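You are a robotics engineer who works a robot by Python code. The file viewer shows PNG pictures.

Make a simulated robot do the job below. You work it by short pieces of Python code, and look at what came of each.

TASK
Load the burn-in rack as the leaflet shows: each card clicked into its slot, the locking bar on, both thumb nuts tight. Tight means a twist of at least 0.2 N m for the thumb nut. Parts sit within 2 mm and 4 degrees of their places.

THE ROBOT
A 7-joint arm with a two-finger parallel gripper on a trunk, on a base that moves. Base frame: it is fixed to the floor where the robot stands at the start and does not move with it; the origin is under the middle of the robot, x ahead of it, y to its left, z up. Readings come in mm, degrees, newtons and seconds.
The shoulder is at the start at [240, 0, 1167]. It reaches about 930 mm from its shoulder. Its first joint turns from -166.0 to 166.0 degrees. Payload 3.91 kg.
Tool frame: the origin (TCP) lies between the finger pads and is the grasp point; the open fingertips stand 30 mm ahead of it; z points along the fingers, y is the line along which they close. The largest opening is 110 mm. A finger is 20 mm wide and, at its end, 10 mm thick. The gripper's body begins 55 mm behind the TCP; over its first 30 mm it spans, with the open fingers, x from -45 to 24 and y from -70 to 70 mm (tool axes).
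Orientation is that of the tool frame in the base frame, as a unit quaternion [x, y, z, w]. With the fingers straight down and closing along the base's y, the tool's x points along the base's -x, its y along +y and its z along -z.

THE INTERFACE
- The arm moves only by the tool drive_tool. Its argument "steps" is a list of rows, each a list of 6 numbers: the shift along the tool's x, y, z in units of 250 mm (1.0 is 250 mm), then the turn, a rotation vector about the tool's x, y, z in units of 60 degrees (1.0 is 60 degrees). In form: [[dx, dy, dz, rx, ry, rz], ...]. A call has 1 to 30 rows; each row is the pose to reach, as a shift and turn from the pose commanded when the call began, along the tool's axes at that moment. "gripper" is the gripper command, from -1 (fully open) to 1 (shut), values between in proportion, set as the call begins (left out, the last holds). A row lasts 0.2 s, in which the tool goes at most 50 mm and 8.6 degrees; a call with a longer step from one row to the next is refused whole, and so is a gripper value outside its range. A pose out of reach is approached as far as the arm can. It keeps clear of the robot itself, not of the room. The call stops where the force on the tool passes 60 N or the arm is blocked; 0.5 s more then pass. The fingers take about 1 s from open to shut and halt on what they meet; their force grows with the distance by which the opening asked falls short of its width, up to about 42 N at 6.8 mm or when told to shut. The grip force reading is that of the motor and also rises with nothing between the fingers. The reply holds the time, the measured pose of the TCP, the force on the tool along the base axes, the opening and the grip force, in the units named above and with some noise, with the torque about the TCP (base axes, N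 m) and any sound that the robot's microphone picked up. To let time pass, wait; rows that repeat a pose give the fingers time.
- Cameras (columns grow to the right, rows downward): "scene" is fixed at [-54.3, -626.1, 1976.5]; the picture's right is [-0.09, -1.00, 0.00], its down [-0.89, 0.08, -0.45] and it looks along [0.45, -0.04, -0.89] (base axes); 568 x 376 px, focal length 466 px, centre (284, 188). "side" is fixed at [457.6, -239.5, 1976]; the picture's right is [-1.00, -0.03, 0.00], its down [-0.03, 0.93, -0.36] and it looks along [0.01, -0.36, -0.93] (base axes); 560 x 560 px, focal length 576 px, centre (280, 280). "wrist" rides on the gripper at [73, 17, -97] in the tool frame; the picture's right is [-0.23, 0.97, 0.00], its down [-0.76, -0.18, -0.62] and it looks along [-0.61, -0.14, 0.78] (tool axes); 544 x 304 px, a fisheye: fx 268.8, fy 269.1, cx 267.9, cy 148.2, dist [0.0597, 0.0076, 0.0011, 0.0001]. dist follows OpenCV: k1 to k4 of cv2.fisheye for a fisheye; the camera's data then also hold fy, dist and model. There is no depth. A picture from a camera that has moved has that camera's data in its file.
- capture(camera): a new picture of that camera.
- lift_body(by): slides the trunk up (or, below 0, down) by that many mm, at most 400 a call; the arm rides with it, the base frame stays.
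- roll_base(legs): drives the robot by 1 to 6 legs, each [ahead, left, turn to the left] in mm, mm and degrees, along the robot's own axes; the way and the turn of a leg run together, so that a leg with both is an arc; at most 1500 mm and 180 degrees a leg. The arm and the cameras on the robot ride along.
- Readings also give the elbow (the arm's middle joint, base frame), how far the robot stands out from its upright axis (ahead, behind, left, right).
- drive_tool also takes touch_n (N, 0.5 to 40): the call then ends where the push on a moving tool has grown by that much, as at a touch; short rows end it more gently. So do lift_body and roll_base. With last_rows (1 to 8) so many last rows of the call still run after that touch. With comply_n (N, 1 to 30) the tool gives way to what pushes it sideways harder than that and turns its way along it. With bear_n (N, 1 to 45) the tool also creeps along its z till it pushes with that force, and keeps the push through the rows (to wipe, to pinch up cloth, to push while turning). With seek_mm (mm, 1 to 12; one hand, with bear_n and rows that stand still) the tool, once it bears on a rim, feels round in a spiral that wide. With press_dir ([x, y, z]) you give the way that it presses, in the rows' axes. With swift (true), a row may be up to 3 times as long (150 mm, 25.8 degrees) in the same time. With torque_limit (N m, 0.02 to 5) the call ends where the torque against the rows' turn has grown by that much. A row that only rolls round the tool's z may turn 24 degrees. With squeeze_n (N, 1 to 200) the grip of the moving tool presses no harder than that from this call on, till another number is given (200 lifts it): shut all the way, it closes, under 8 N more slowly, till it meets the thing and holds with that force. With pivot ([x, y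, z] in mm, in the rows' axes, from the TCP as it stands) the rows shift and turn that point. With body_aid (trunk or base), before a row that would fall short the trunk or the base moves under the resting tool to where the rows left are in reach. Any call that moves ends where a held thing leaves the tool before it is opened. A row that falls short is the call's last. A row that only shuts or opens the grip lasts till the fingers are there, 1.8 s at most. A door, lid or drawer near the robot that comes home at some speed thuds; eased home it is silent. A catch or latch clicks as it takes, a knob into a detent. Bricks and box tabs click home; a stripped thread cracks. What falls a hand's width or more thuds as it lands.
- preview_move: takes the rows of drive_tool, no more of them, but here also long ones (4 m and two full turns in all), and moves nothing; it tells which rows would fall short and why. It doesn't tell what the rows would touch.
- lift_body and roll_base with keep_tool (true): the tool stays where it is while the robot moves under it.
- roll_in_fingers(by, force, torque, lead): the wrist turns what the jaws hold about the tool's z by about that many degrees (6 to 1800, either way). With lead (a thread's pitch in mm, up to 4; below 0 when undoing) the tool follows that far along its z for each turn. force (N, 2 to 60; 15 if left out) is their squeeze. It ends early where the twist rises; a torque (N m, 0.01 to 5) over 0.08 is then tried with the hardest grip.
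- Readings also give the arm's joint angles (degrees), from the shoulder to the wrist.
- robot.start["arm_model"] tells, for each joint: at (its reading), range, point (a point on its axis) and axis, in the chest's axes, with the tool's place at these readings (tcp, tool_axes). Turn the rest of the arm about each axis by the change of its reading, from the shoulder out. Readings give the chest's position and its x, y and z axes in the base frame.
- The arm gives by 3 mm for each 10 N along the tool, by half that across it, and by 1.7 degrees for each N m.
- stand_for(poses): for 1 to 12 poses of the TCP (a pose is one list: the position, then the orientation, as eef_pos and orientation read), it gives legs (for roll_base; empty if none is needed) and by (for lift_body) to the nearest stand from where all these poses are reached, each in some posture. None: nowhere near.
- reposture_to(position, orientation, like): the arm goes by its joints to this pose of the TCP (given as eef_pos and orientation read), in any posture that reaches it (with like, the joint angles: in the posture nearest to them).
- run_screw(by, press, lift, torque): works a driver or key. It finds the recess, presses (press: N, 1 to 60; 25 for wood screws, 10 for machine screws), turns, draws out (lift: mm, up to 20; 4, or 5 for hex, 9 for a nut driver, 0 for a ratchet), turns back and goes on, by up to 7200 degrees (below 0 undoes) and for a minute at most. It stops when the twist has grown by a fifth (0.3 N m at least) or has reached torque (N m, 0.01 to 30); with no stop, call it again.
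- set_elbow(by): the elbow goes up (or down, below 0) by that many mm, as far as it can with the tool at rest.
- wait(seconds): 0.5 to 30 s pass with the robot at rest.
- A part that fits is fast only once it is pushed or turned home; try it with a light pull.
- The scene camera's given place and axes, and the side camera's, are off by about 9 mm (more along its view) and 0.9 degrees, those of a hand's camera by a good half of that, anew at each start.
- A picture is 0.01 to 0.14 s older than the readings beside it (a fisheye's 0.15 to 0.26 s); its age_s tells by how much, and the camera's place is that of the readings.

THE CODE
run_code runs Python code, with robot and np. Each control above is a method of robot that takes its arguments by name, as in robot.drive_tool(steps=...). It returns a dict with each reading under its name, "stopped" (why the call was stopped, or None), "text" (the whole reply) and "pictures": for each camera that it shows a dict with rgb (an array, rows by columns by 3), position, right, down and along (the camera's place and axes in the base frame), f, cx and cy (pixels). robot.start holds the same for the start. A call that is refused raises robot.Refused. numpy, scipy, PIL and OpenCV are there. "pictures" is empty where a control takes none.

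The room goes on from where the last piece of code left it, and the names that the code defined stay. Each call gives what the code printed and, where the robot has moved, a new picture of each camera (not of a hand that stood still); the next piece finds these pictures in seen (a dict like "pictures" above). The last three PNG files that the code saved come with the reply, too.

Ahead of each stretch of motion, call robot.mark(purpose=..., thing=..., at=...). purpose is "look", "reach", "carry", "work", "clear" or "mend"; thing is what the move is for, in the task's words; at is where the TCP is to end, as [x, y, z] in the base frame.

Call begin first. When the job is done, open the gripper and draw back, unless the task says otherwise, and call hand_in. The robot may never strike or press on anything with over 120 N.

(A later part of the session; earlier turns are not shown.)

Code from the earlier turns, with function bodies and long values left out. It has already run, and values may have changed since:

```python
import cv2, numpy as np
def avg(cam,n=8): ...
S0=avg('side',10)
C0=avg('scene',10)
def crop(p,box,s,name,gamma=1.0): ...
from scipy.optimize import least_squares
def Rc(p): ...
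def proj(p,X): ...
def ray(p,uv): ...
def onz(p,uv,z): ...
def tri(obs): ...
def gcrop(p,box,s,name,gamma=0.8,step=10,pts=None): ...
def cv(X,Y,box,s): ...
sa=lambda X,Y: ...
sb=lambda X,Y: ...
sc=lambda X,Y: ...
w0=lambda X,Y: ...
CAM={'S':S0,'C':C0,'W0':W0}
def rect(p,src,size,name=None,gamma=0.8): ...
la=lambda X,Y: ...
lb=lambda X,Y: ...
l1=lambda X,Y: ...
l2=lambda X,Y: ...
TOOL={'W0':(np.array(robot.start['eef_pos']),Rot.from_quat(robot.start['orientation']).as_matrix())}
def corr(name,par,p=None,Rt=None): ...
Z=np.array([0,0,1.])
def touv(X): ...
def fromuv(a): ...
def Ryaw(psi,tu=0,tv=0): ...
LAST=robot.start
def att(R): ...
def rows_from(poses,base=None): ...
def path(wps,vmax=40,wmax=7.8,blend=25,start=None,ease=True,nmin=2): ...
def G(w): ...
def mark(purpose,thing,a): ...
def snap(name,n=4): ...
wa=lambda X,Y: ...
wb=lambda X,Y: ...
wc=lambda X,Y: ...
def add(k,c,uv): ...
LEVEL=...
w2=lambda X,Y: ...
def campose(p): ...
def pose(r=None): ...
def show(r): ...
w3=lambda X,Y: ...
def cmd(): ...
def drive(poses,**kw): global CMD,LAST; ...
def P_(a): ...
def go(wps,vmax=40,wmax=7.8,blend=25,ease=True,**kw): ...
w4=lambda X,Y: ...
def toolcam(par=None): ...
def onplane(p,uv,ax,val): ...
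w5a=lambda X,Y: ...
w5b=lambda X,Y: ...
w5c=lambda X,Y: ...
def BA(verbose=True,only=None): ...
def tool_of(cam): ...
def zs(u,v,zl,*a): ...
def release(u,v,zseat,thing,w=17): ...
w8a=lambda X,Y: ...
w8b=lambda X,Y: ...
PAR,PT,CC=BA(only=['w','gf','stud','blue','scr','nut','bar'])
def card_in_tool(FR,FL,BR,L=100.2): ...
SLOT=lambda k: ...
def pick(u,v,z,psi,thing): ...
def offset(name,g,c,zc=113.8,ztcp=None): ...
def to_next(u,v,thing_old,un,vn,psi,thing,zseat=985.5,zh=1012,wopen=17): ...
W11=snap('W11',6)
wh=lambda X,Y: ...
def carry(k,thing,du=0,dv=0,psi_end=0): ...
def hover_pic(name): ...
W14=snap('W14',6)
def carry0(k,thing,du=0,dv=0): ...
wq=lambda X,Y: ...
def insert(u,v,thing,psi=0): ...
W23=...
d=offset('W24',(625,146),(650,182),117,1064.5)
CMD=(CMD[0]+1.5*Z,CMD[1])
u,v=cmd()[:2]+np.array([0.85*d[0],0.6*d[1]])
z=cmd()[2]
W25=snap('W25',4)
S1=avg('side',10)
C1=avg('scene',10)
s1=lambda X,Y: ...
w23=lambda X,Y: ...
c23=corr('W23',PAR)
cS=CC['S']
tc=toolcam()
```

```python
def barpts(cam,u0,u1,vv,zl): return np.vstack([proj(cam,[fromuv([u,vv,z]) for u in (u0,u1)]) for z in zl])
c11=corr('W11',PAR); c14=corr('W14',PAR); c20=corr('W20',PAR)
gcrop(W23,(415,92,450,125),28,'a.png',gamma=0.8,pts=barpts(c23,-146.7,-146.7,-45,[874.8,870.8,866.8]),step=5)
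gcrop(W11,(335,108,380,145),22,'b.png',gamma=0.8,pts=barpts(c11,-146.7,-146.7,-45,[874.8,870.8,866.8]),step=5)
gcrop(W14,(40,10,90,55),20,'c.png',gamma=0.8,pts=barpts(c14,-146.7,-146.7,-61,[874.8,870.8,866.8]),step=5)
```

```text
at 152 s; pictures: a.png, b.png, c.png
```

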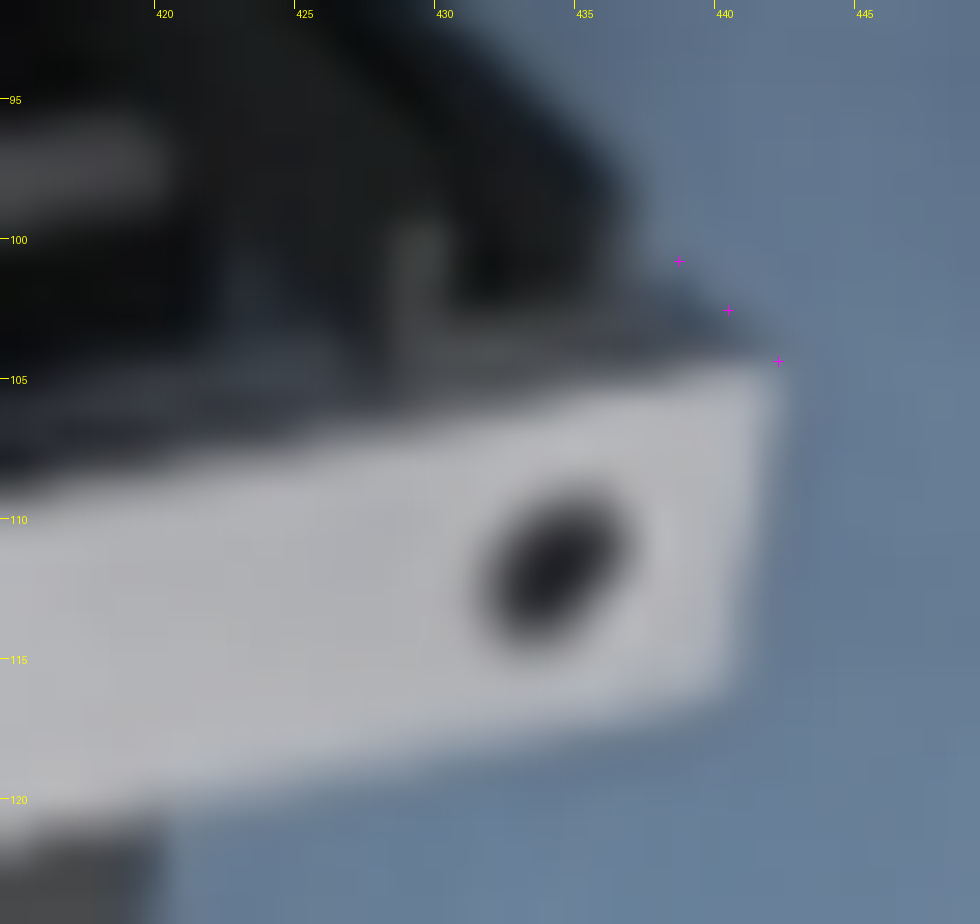

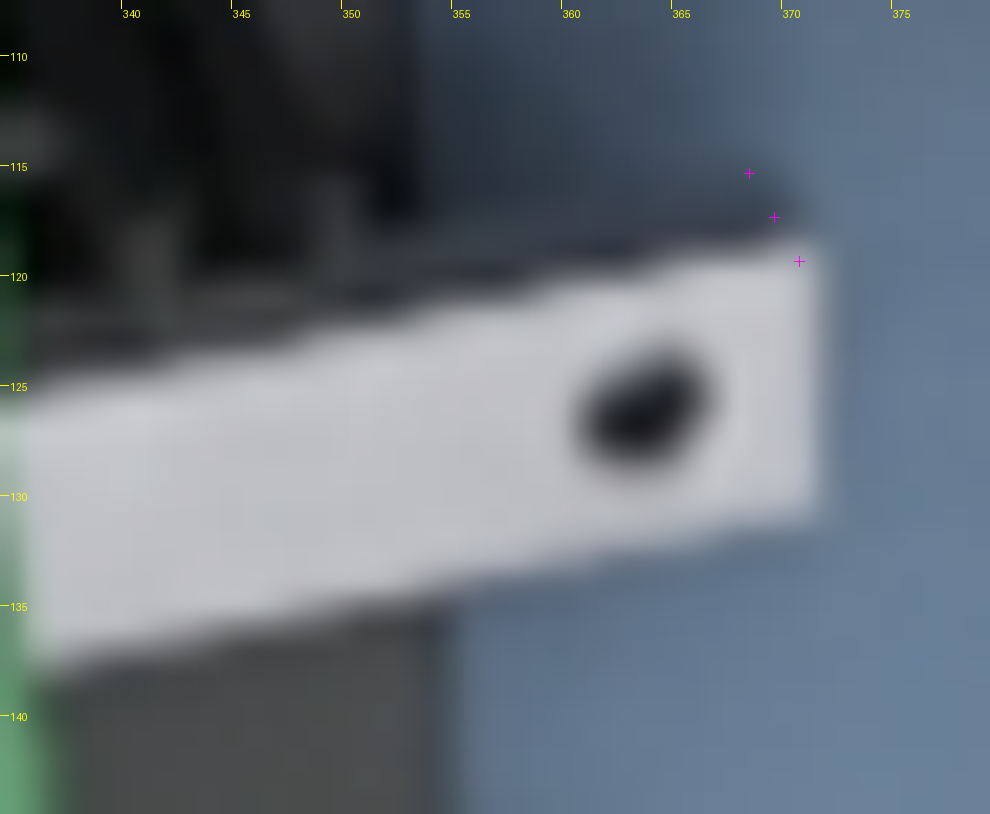

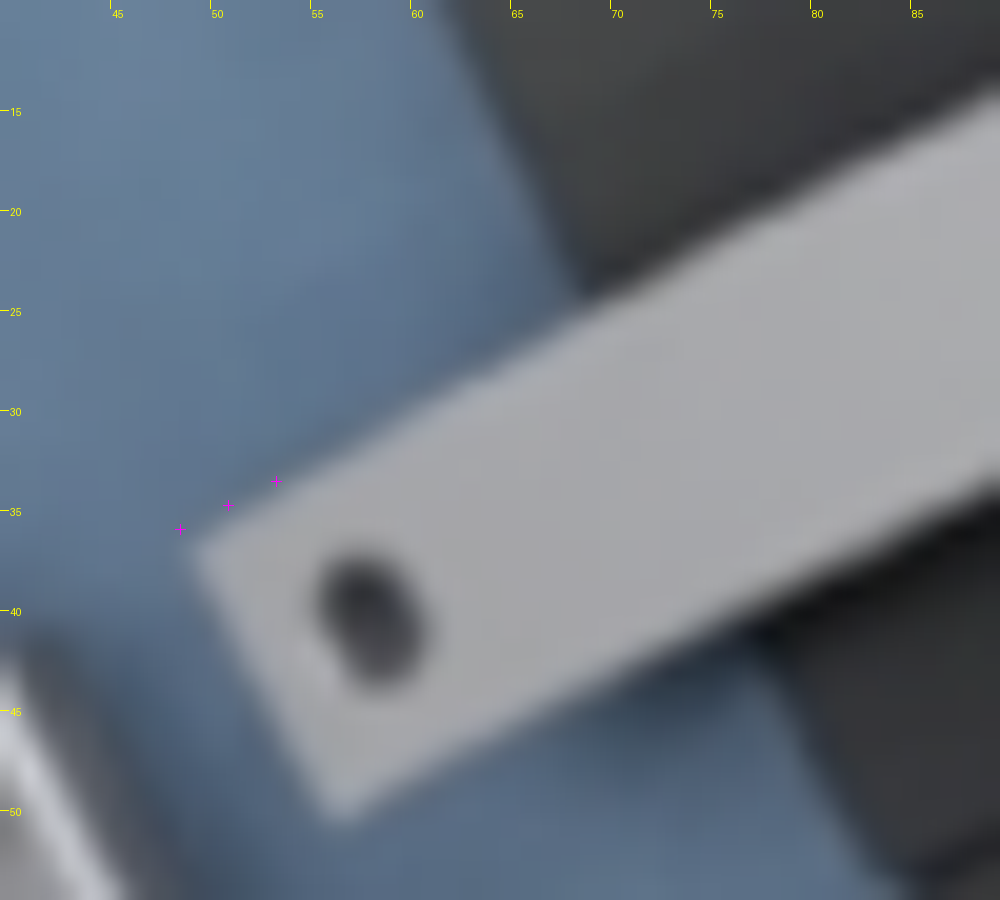

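```python
mark('clear','third green card',[u,v,1010])
drive(zs(u,v,[985,988.8]))
r=drive([CMD]*3+zs(u,v,[994,1007]),gripper=G(17))
def resync(k=0.6):
    global CMD
    pm=(pose(LAST)[0]+pose()[0])/2
    CMD=(CMD[0]+k*(pm-CMD[0]),CMD[1]); print('   resync',cmd().round(2))
resync(0.7)
mark('reach','locking bar',[-275,-53,945])
c0=cmd()
ps=path([[c0[0],c0[1],1035,0],[-120,-45,1035,70],[-275,-53,1020,90],[-275,-53,945,90]],start=CMD,blend=[18,50,45],vmax=38)
print([np.r_[touv(p),att(R)[0]].round(0).tolist() for p,R in ps])
print(robot.preview_move(steps=rows_from(ps,CMD))['text'])
```

```text
t 152.5 uvz [ 92.15  -6.26 988.5 ] [-0.08  0.26  0.12] (read [ 93.6  -4.2 987.7] ) F(uvz) [-1.9  0.8 -1.8] T [ 0.19  0.   -0.13] w 10.7 g 41.7 stopped None
   joints [48.0, 94.7, 92.6, 62.0, 84.9, 89.9, 125.9] elbow [454.0, -289.7, 1189.4] chest z 1162.2 []
   cmd [ 94.2   -6.45 988.8   -0.     0.     0.  ]
t 154.8 uvz [  92.37   -6.08 1009.07] [-0.08  0.29 -0.02] (read [  92.    -5.9 1007. ] ) F(uvz) [ 0.5 -0.9  0.5] T [ 0.01 -0.01 -0.02] w 16.8 g 0.0 stopped None
   joints [48.0, 96.2, 91.7, 61.9, 84.0, 91.3, 125.9] elbow [452.2, -289.1, 1200.2] chest z 1162.5 []
   cmd [  94.2    -6.45 1007.     -0.      0.      0.  ]
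   resync [  92.77   -6.12 1007.73   -0.      0.      0.  ]
[[92.0, -6.0, 1026.0, 0.0], [70.0, -10.0, 1035.0, 7.0], [47.0, -14.0, 1035.0, 15.0], [24.0, -19.0, 1035.0, 22.0], [2.0, -23.0, 1035.0, 30.0], [-21.0, -27.0, 1035.0, 37.0], [-44.0, -31.0, 1035.0, 45.0], [-67.0, -35.0, 1035.0, 53.0], [-91.0, -39.0, 1035.0, 60.0], [-120.0, -43.0, 1034.0, 68.0], [-156.0, -47.0, 1031.0, 74.0], [-192.0, -49.0, 1028.0, 79.0], [-228.0, -51.0, 1025.0, 84.0], [-262.0, -52.0, 1013.0, 88.0], [-275.0, -53.0, 980.0, 90.0], [-275.0, -53.0, 955.0, 90.0], [-275.0, -53.0, 945.0, 90.0]]
every row is in reach
at 155 s; pictures: scene, wrist, side
```

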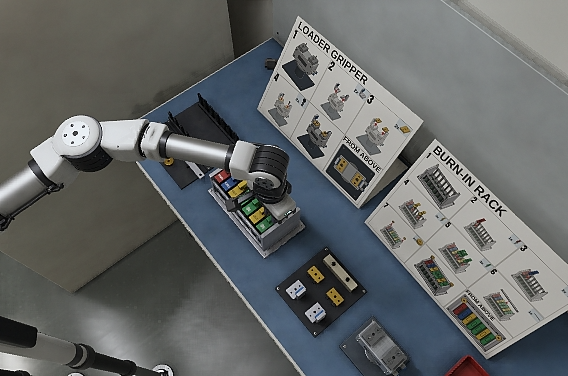

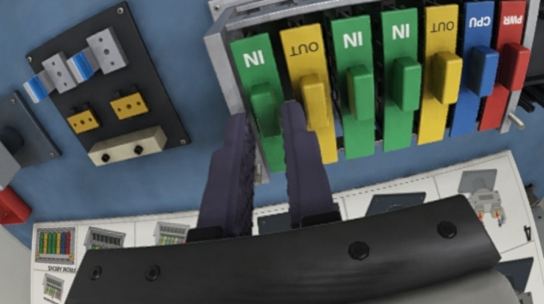

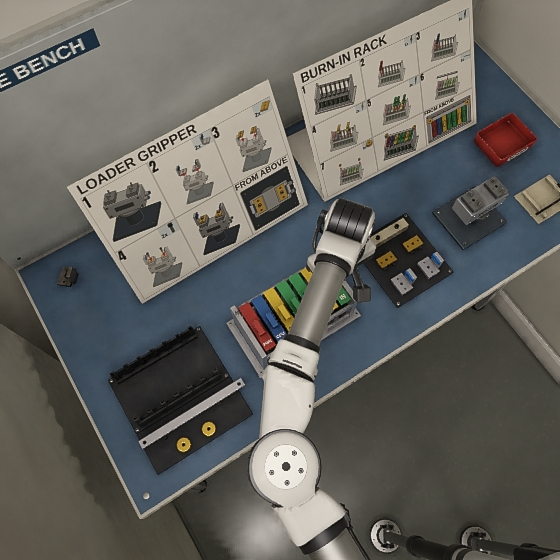

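```python
r=drive(ps,gripper=G(25))
W26=snap('W26',8); TOOL['W26']=campose(W26)
p=corr('W26',PAR)
gcrop(W26,(130,0,420,240),4.5,'a.png',gamma=0.6,pts=proj(p,[PT[k] for k in ['barL','nut1','nut2','matFL','mscrFR']]))
```

```text
t 158.5 uvz [-275.55  -50.63  944.57] [89.88  0.03  0.05] (read [-274.1  -52.5  942.8] ) F(uvz) [-0.9 -0.  -0.4] T [-0.01 -0.01  0.  ] w 25.0 g 0.1 stopped None
   joints [0.5, 94.9, 97.1, 88.7, 84.9, 83.1, 57.2] elbow [600.9, -35.5, 1188.3] chest z 1162.6 []
   cmd [-275.  -53.  945.   90.    0.    0.]
at 159 s; pictures: scene, wrist, side, a.png
```

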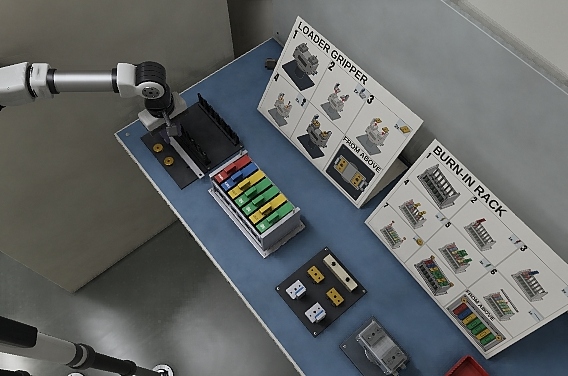

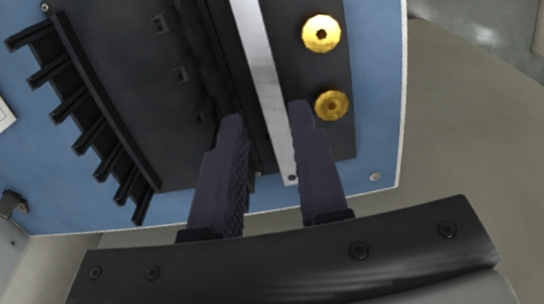

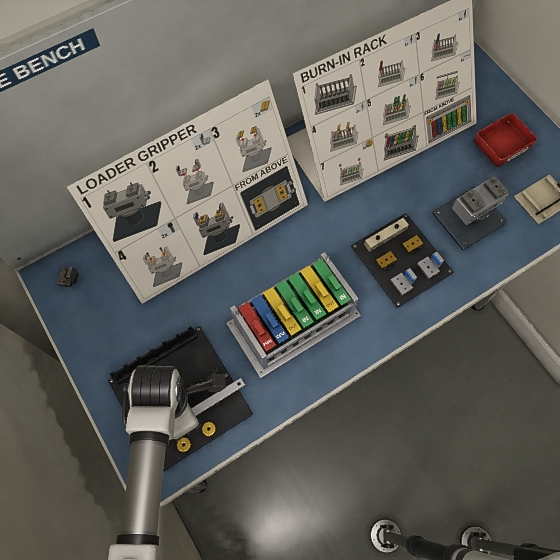

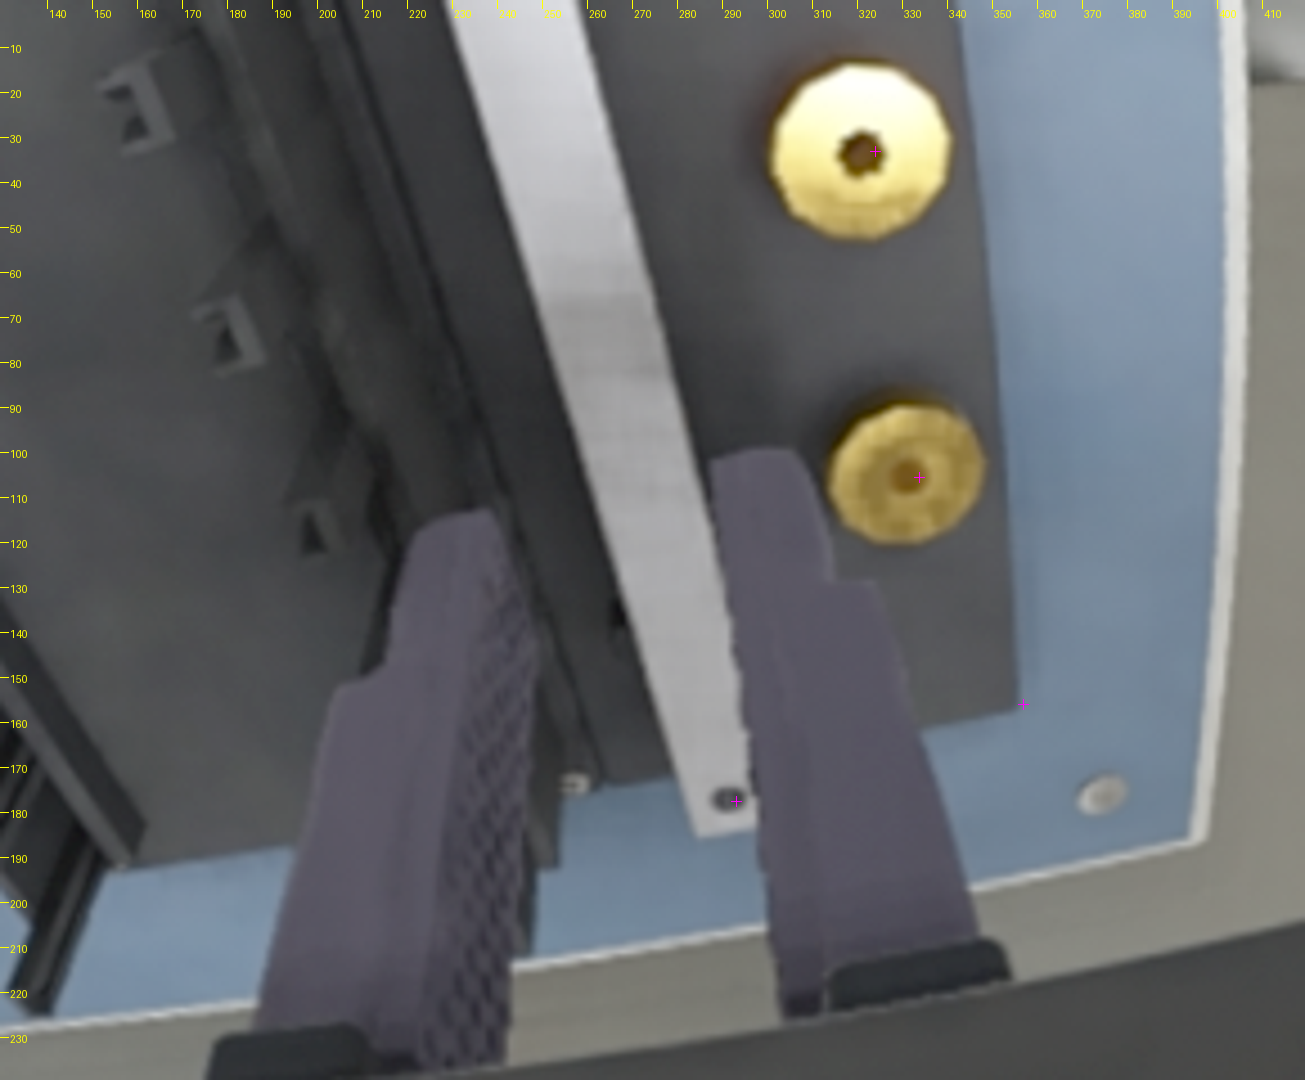

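```python
for k,xy in {'barL':(729,799),'nut2':(861,153),'nut1':(907,476),'matFL':(1019,711),'mscrFL':(573,783)}.items(): add(k,'W26',w2(*xy))
def blob(p,uv,r=3,dark=False):
    g=p['f32'].mean(2); x0,y0=int(round(uv[0])),int(round(uv[1]))
    for it in range(3):
        ys,xs=np.mgrid[max(0,y0-r):y0+r+1,x0-r:x0+r+1]; w=g[ys,xs]; w=(w.max()-w) if dark else (w-w.min())
        w=np.clip(w-0.4*w.max(),0,None); c=np.array([(w*xs).sum(),(w*ys).sum()])/w.sum(); x0,y0=int(round(c[0])),int(round(c[1]))
    return c
add('mscrBR','W26',blob(W26,(45,7),4)); add('mscrFL','S',s1(111,678)); add('mscrFL','W20',None) if False else None
add('barR','W23',w23(943,436)); add('nut2','W23',w23(402,724)); add('mscrFR','W23',w23(848,215)); add('matFR','W23',w23(822,664))
add('mscrBL','W23',wh(236,85)); add('mscrBL','W20',None) if False else None
LEVEL[6].append('mscrFL')
PAR,PT,CC=BA(only=['bar','nut','stud','msc','wL','wR'])
p,R=tool_of(CC['W26']); print(touv(p).round(2),att(R).round(2))
for xy in [(446,2),(540,310),(695,838),(579,2),(655,290),(708,460)]: print(xy,touv(onz(CC['W26'],w2(*xy),PT['barL'][2])).round(2))
for xy in [(769,158),(952,140),(862,61),(860,241),(827,480),(987,465)]: print(xy,touv(onz(CC['W26'],w2(*xy),PT['nut1'][2])).round(2))
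```

```text
par [-2.34 -5.64 12.32 -0.22 -0.08  0.02 -3.45 -0.81 -1.39 -0.2   0.38 -0.03  0.28 -5.16 -0.39  0.2   0.01  0.77]
sd  [3.52 3.52 2.08 0.19 0.18 0.13 3.66 4.02 4.28 0.21 0.21 0.15 0.29 0.62 0.59 0.09 0.09 0.1 ]
finger [-0.87  0.91 -0.71] [[0.1, -0.5], [-0.7, 0.5], [0.2, -0.1], [0.2, -0.1]]
dd {'W0': [-0.33, 0.53, -0.03, -0.05, -0.03, -0.05], 'W1': [0.41, -0.8, -0.12, 0.1, -0.12, 0.14], 'W2': [0.06, 1.19, -1.49, -0.11, 0.04, -0.04], 'W3': [0.04, -1.13, 1.2, 0.02, 0.03, 0.03], 'W5': [0.53, -0.18, 1.15, 0.03, 0.13, -0.0], 'W8': [1.11, 0.07, -1.07, -0.02, 0.07, -0.03], 'W23': [0.09, -0.21, 0.12, 0.03, 0.01, -0.01], 'W26': [1.03, -0.01, -0.22, 0.03, 0.04, 0.06]}
nut1 uvz [-302.6  -93.7  869.3] {}
nut2 uvz [-248.5  -94.1  869.4] {}
barL uvz [-361.7  -52.1  874.6] {}
barR uvz [-156.   -53.   874.7] {}
wLfl uvz [-99.6 -52.2 956.4] {}
wRfr uvz [116.  -52.9 956.5] {}
wRbr uvz [115.7  62.6 956.5] {}
wLbl uvz [-99.6  63.2 956.4] {}
wRfl uvz [105.9 -52.9 956.4] {}
wLfr uvz [-90.2 -52.1 956.6] {}
wLbr uvz [-89.6  63.1 956.4] {}
mscrFR uvz [-167.1  -20.8  856.8] {'W1': (-0.6, 0.5), 'S': (0.3, -0.7), 'C': (0.9, 0.1), 'W8': (-0.4, 0.8)}
mscrBR uvz [-167.4   91.6  856.8] {}
studR uvz [110.8  45.2 973.2] {'C': (0.1, 1.4)}
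studL uvz [-94.7  45.7 973.1] {}
wRbl uvz [106.4  62.6 956.5] {}
mscrFL uvz [-366.   -19.9  856.8] {}
[-275.63  -51.74  944.7 ] [89.85 -0.04  0.03]
(446, 2) [-213.95  -44.53  874.58]
(540, 310) [-259.1   -44.53  874.58]
(695, 838) [-370.28  -43.79  874.58]
(579, 2) [-218.53  -61.04  874.58]
(655, 290) [-260.2   -61.2   874.58]
(708, 460) [-289.13  -62.83  874.58]
(769, 158) [-246.41  -81.03  869.34]
(952, 140) [-249.03 -107.13  869.34]
(862, 61) [-235.47  -96.23  869.34]
(860, 241) [-261.41  -91.73  869.34]
(827, 480) [-300.13  -80.65  869.34]
(987, 465) [-303.31 -107.07  869.34]
at 159 s; pictures: none, as the robot has not moved
```

```python
mark('reach','locking bar',[-275,-53.4,899.3])
r=drive(zs(-275,-53.4,[938,930,922,914,908,904,901.5,900,899.3],89.9),touch_n=4)
if not r['stopped']:
    r=drive([CMD],gripper=1)
    W27=snap('W27',6); gcrop(W27,(130,0,420,240),4.5,'b.png',gamma=0.6)
```

```text
t 161.1 uvz [-273.11  -53.    897.42] [89.8  -0.04  0.03] (read [-272.9  -54.5  897.5] ) F(uvz) [ 0.4  0.4 -0.2] T [-0.02  0.01 -0.02] w 25.0 g 0.1 stopped None
   joints [0.9, 91.5, 100.4, 88.5, 88.2, 79.7, 56.7] elbow [598.8, -39.7, 1164.8] chest z 1162.6 []
   cmd [-275.   -53.4  899.3   89.9    0.     0. ]
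t 161.8 uvz [-273.2   -53.06  897.38] [89.81 -0.06  0.  ] (read [-273.   -54.4  897.4] ) F(uvz) [ 0.   0.4 -1. ] T [ 0.02 -0.04 -0.02] w 14.9 g 41.9 stopped None
   joints [0.9, 91.5, 100.4, 88.5, 88.2, 79.7, 56.7] elbow [598.8, -39.7, 1164.8] chest z 1162.6 ['mean force: [0.24, -0.16, -0.08]']
   cmd [-275.   -53.4  899.3   89.9    0.     0. ]
at 162 s; pictures: scene, wrist, side, b.png
```

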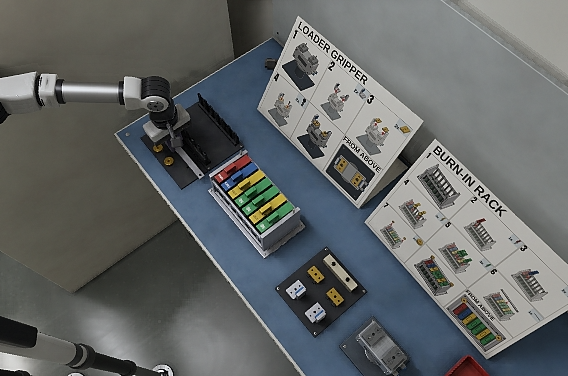

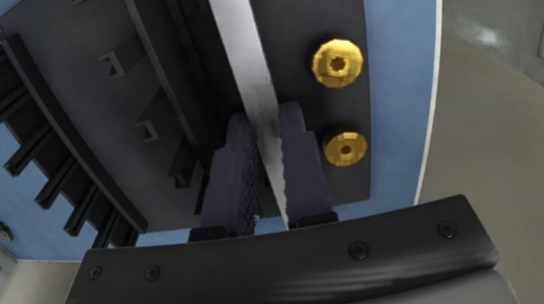

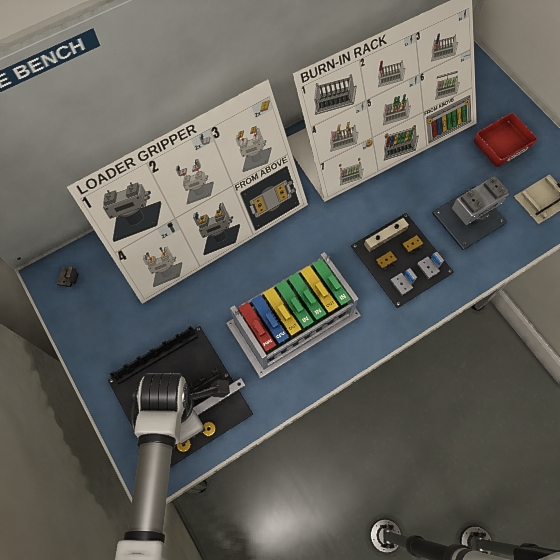

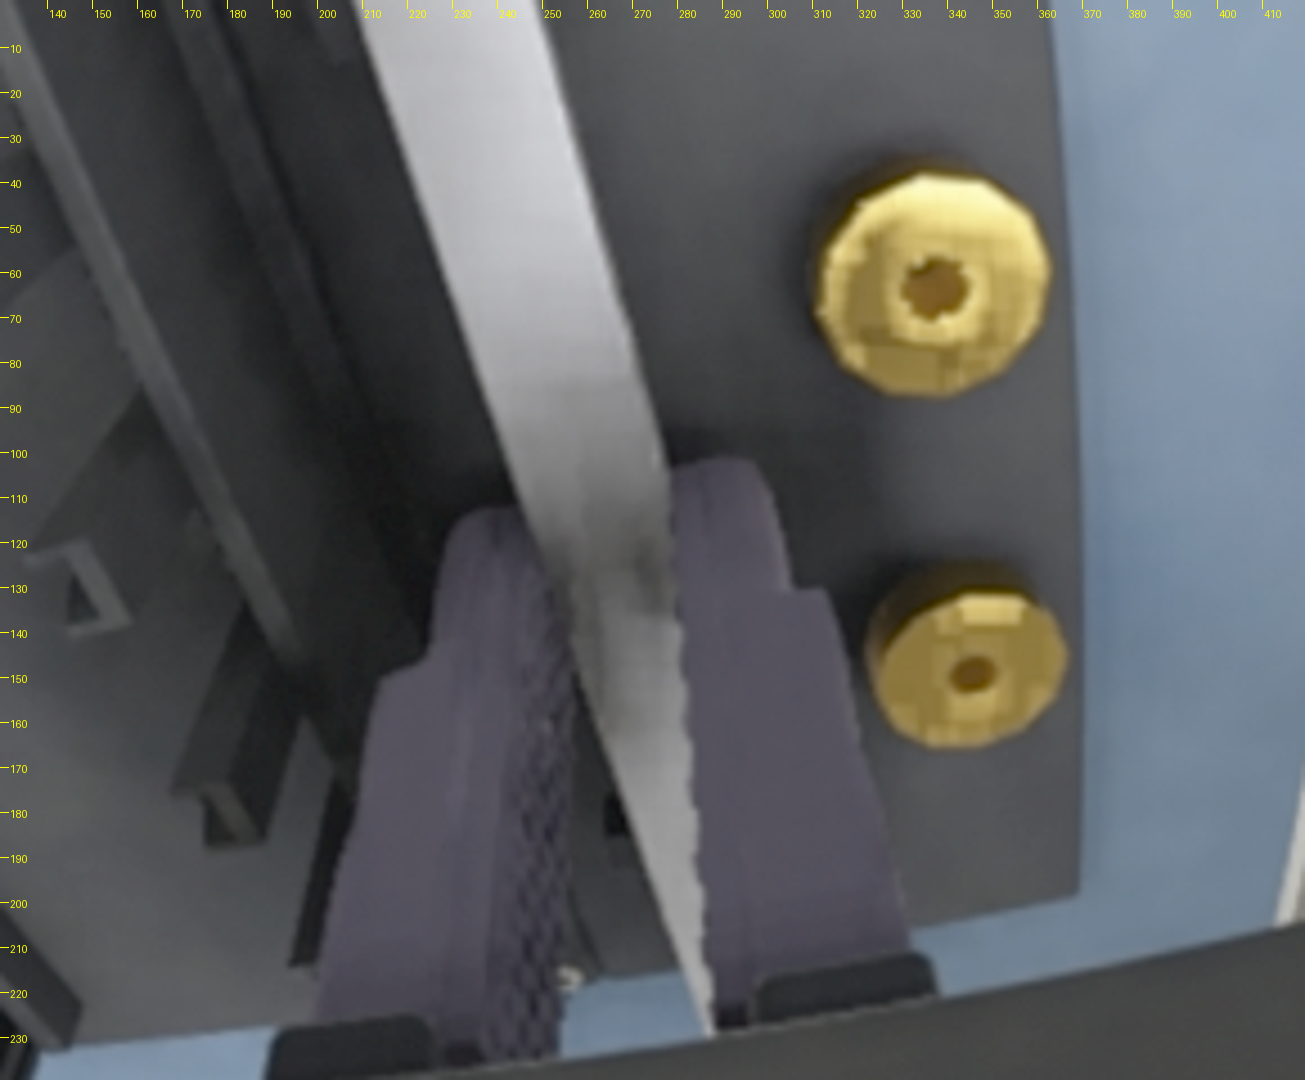

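```python
def pnp(name,obs,sig=(1.2,0.15),pts=None,lines=None):
    c0=corr(name,PAR); pts=PT if pts is None else pts
    X=np.array([pts[k] if isinstance(k,str) else fromuv(k) for k,_ in obs]); uv=np.array([o for _,o in obs])
    def f(x):
        c=corr(name,np.r_[np.zeros(12),x],c0)
        return np.r_[((proj(c,X)-uv)/0.4).ravel(),x[:3]/sig[0],x[3:]/sig[1]]
    s=least_squares(f,np.zeros(6),loss='soft_l1',f_scale=2); c=corr(name,np.r_[np.zeros(12),s.x],c0)
    p,R=tool_of(c); print(name,'tool',touv(p).round(2),att(R).round(2),'res',(proj(c,X)-uv).round(1).tolist()); return c,p,R
c27,p27,R27=pnp('W27',[('nut2',w2(935,287)),('nut1',w2(973,674)),('matFL',w2(1079,894)),('mscrFL',w2(568,979))])
HL=R27.T@(PT['barL']-p27); HR=R27.T@(PT['barR']-p27); print('holes in tool',HL.round(2),HR.round(2))
tc=toolcam()
for xy in [(352,2),(420,207),(500,438),(590,700),(706,1020),(536,2),(600,230),(665,450)]: print(xy,onplane(tc,w2(*xy),2,HL[2]).round(2))
S2=avg('side',10); C2=avg('scene',10)
print('holeR side before/after',blob(S0,(238.4,383.2),2,True),blob(S1,(238.4,383.2),2,True),blob(S2,(238.4,383.2),2,True))
print('holeR scene before/after',blob(C0,(200,174),2,True),blob(C2,(200,174),2,True))
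gcrop(S2,(220,245,370,385),8,'a.png')
gcrop(C2,(200,140,320,265),9,'b.png')
```

```text
W27 tool [-273.5   -52.87  896.35] [89.72 -0.11 -0.08] res [[0.0, 0.3], [0.0, -0.1], [0.2, 0.1], [-0.3, -0.4]]
holes in tool [-88.21  -0.38  21.65] [117.52  -0.46  21.85]
(352, 2) [68.64 -8.17 21.65]
(420, 207) [47.82 -8.18 21.65]
(500, 438) [21.22 -7.94 21.65]
(590, 700) [-16.49  -7.84  21.65]
(706, 1020) [-87.29  -6.94  21.65]
(536, 2) [63.91  8.03 21.65]
(600, 230) [40.97  8.19 21.65]
(665, 450) [15.43  8.91 21.65]
holeR side before/after [238.46665965 383.44650908] [238.48051188 383.4384199 ] [238.65060462 383.68469267]
holeR scene before/after [200.05480273 174.29915069] [199.85110201 174.30298765]
at 162 s; pictures: a.png, b.png
```

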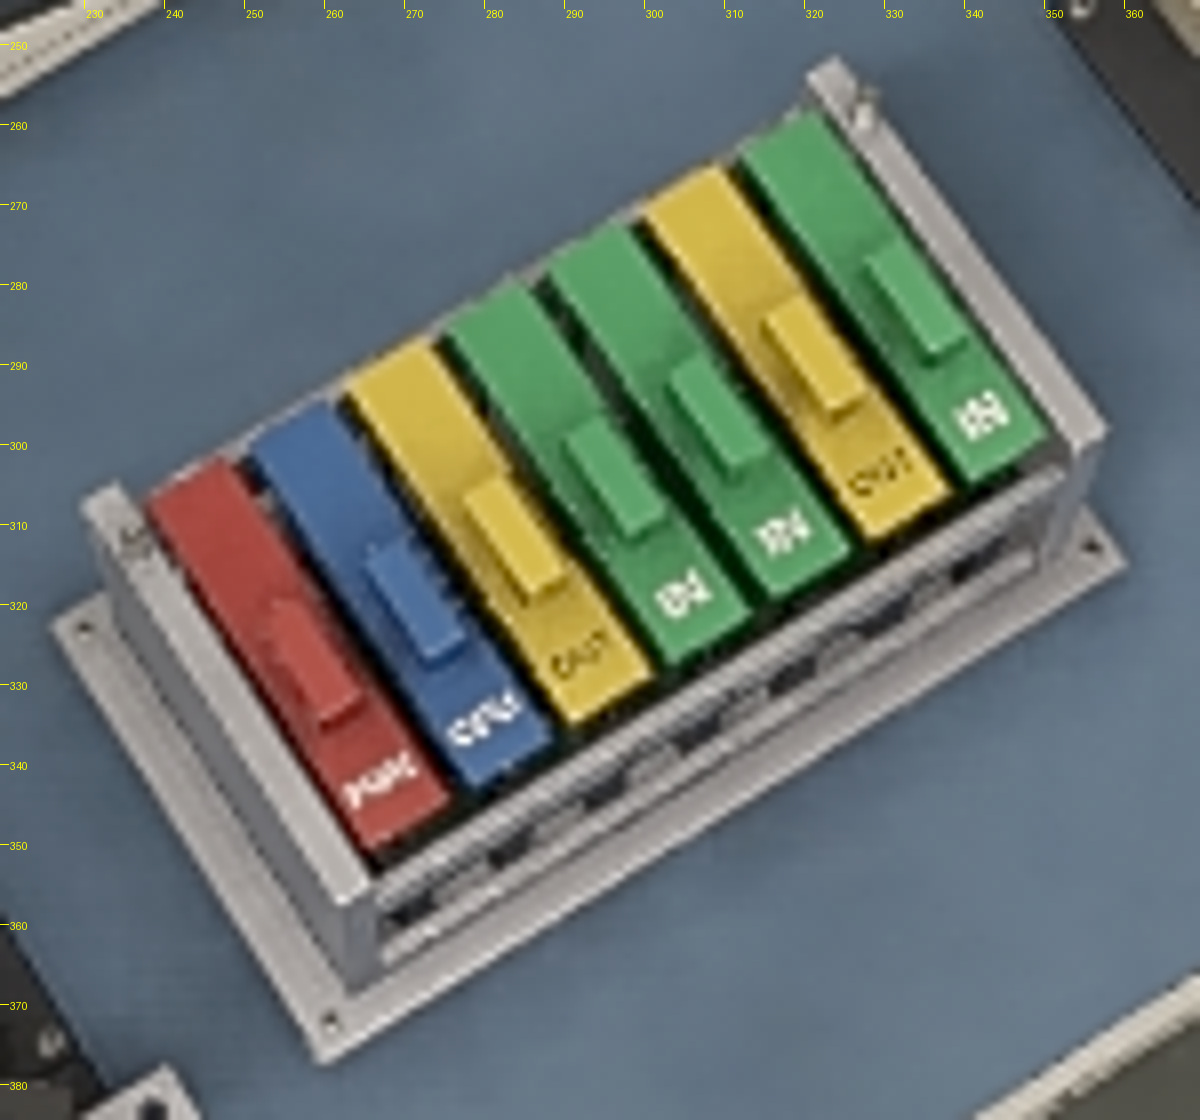

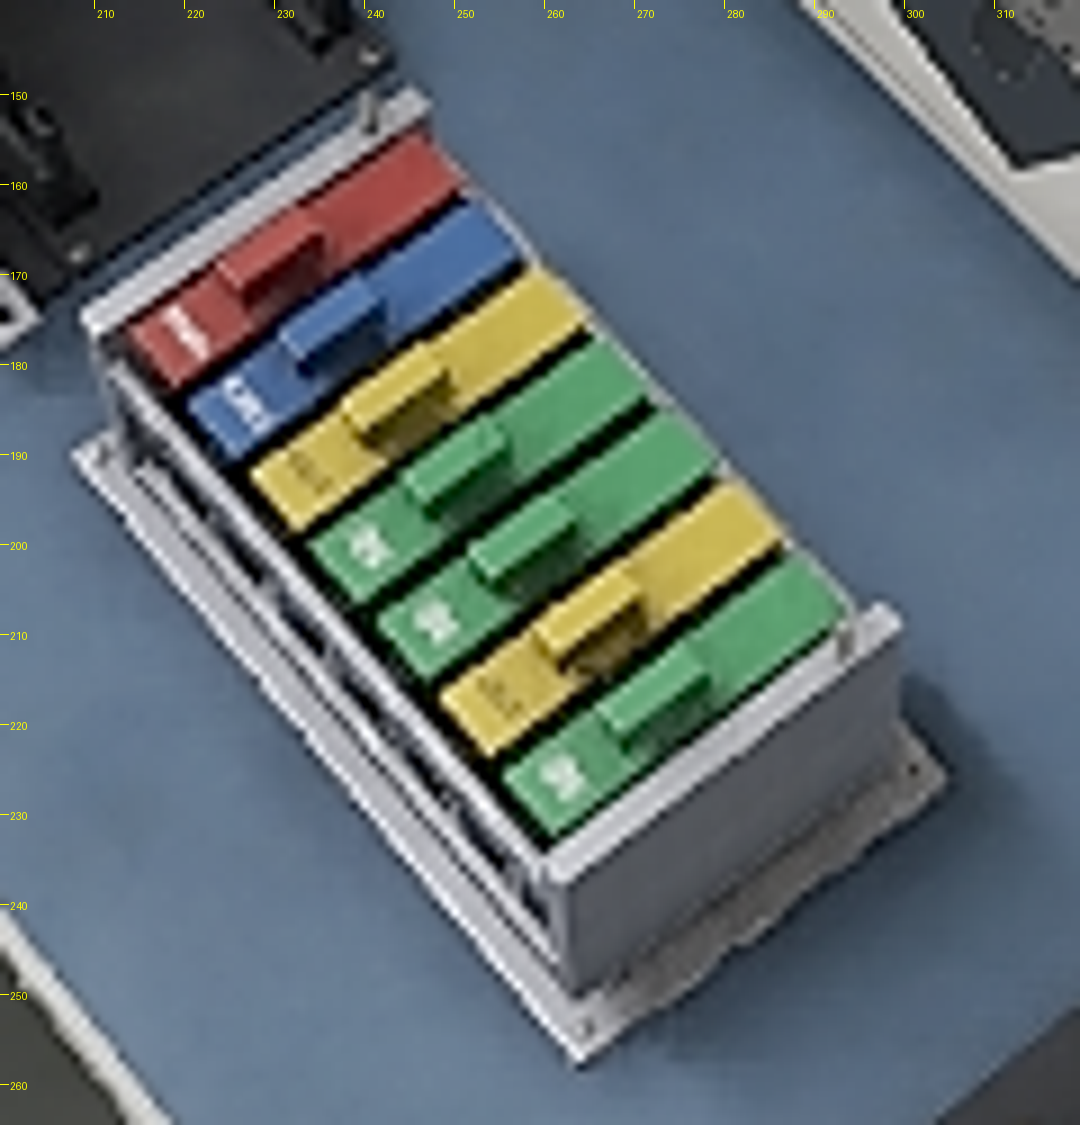

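```python
resync(0.5)
c0=cmd(); ub,vb=-6.6,45.5
mark('carry','locking bar',[ub,vb,1006])
up=zs(c0[0],c0[1],[c0[2]+2,c0[2]+8,c0[2]+20,c0[2]+42,c0[2]+70],89.9)
ps=up+path([[c0[0],c0[1],1030,89.9],[ub,vb,1030,89.9],[ub,vb,1014,89.9]],start=up[-1],blend=[22,14],vmax=32,ease=False)+zs(ub,vb,[1009,1006.5,1006],89.9)
print([np.r_[touv(p),att(R)[0]].round(0).tolist() for p,R in ps])
r=drive(ps)
W28=snap('W28',10); TOOL['W28']=campose(W28)
p=corr('W28',PAR)
gcrop(W28,(170,0,480,240),4.2,'a.png',gamma=0.6,pts=proj(p,[PT[k] for k in PT]))
S3=avg('side',12); C3=avg('scene',12)
gcrop(S3,(220,240,370,385),8,'b.png')
gcrop(C3,(200,135,320,265),9,'c.png')
```

```text
resync [-274.04  -53.56  898.35   89.9     0.      0.  ]
[[-274.0, -54.0, 900.0, 90.0], [-274.0, -54.0, 906.0, 90.0], [-274.0, -54.0, 918.0, 90.0], [-274.0, -54.0, 940.0, 90.0], [-274.0, -54.0, 968.0, 90.0], [-274.0, -54.0, 1000.0, 90.0], [-264.0, -50.0, 1028.0, 90.0], [-234.0, -39.0, 1030.0, 90.0], [-204.0, -28.0, 1030.0, 90.0], [-175.0, -17.0, 1030.0, 90.0], [-145.0, -6.0, 1030.0, 90.0], [-115.0, 5.0, 1030.0, 90.0], [-85.0, 16.0, 1030.0, 90.0], [-55.0, 28.0, 1030.0, 90.0], [-25.0, 39.0, 1030.0, 90.0], [-7.0, 46.0, 1014.0, 90.0], [-7.0, 46.0, 1009.0, 90.0], [-7.0, 46.0, 1006.0, 90.0], [-7.0, 46.0, 1006.0, 90.0]]
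t 165.9 uvz [  -8.15   45.96 1007.  ] [89.86  0.01  0.08] (read [  -7.2   45.8 1005.7] ) F(uvz) [-0.5 -0.9 -0.7] T [0.03 0.02 0.01] w 14.9 g 42.0 stopped None
   joints [42.0, 97.6, 95.8, 54.8, 80.5, 89.8, 49.4] elbow [482.5, -264.3, 1209.3] chest z 1162.5 []
   cmd [  -6.6   45.5 1006.    89.9    0.     0. ]
at 166 s; pictures: scene, wrist, side, a.png, b.png, c.png
```

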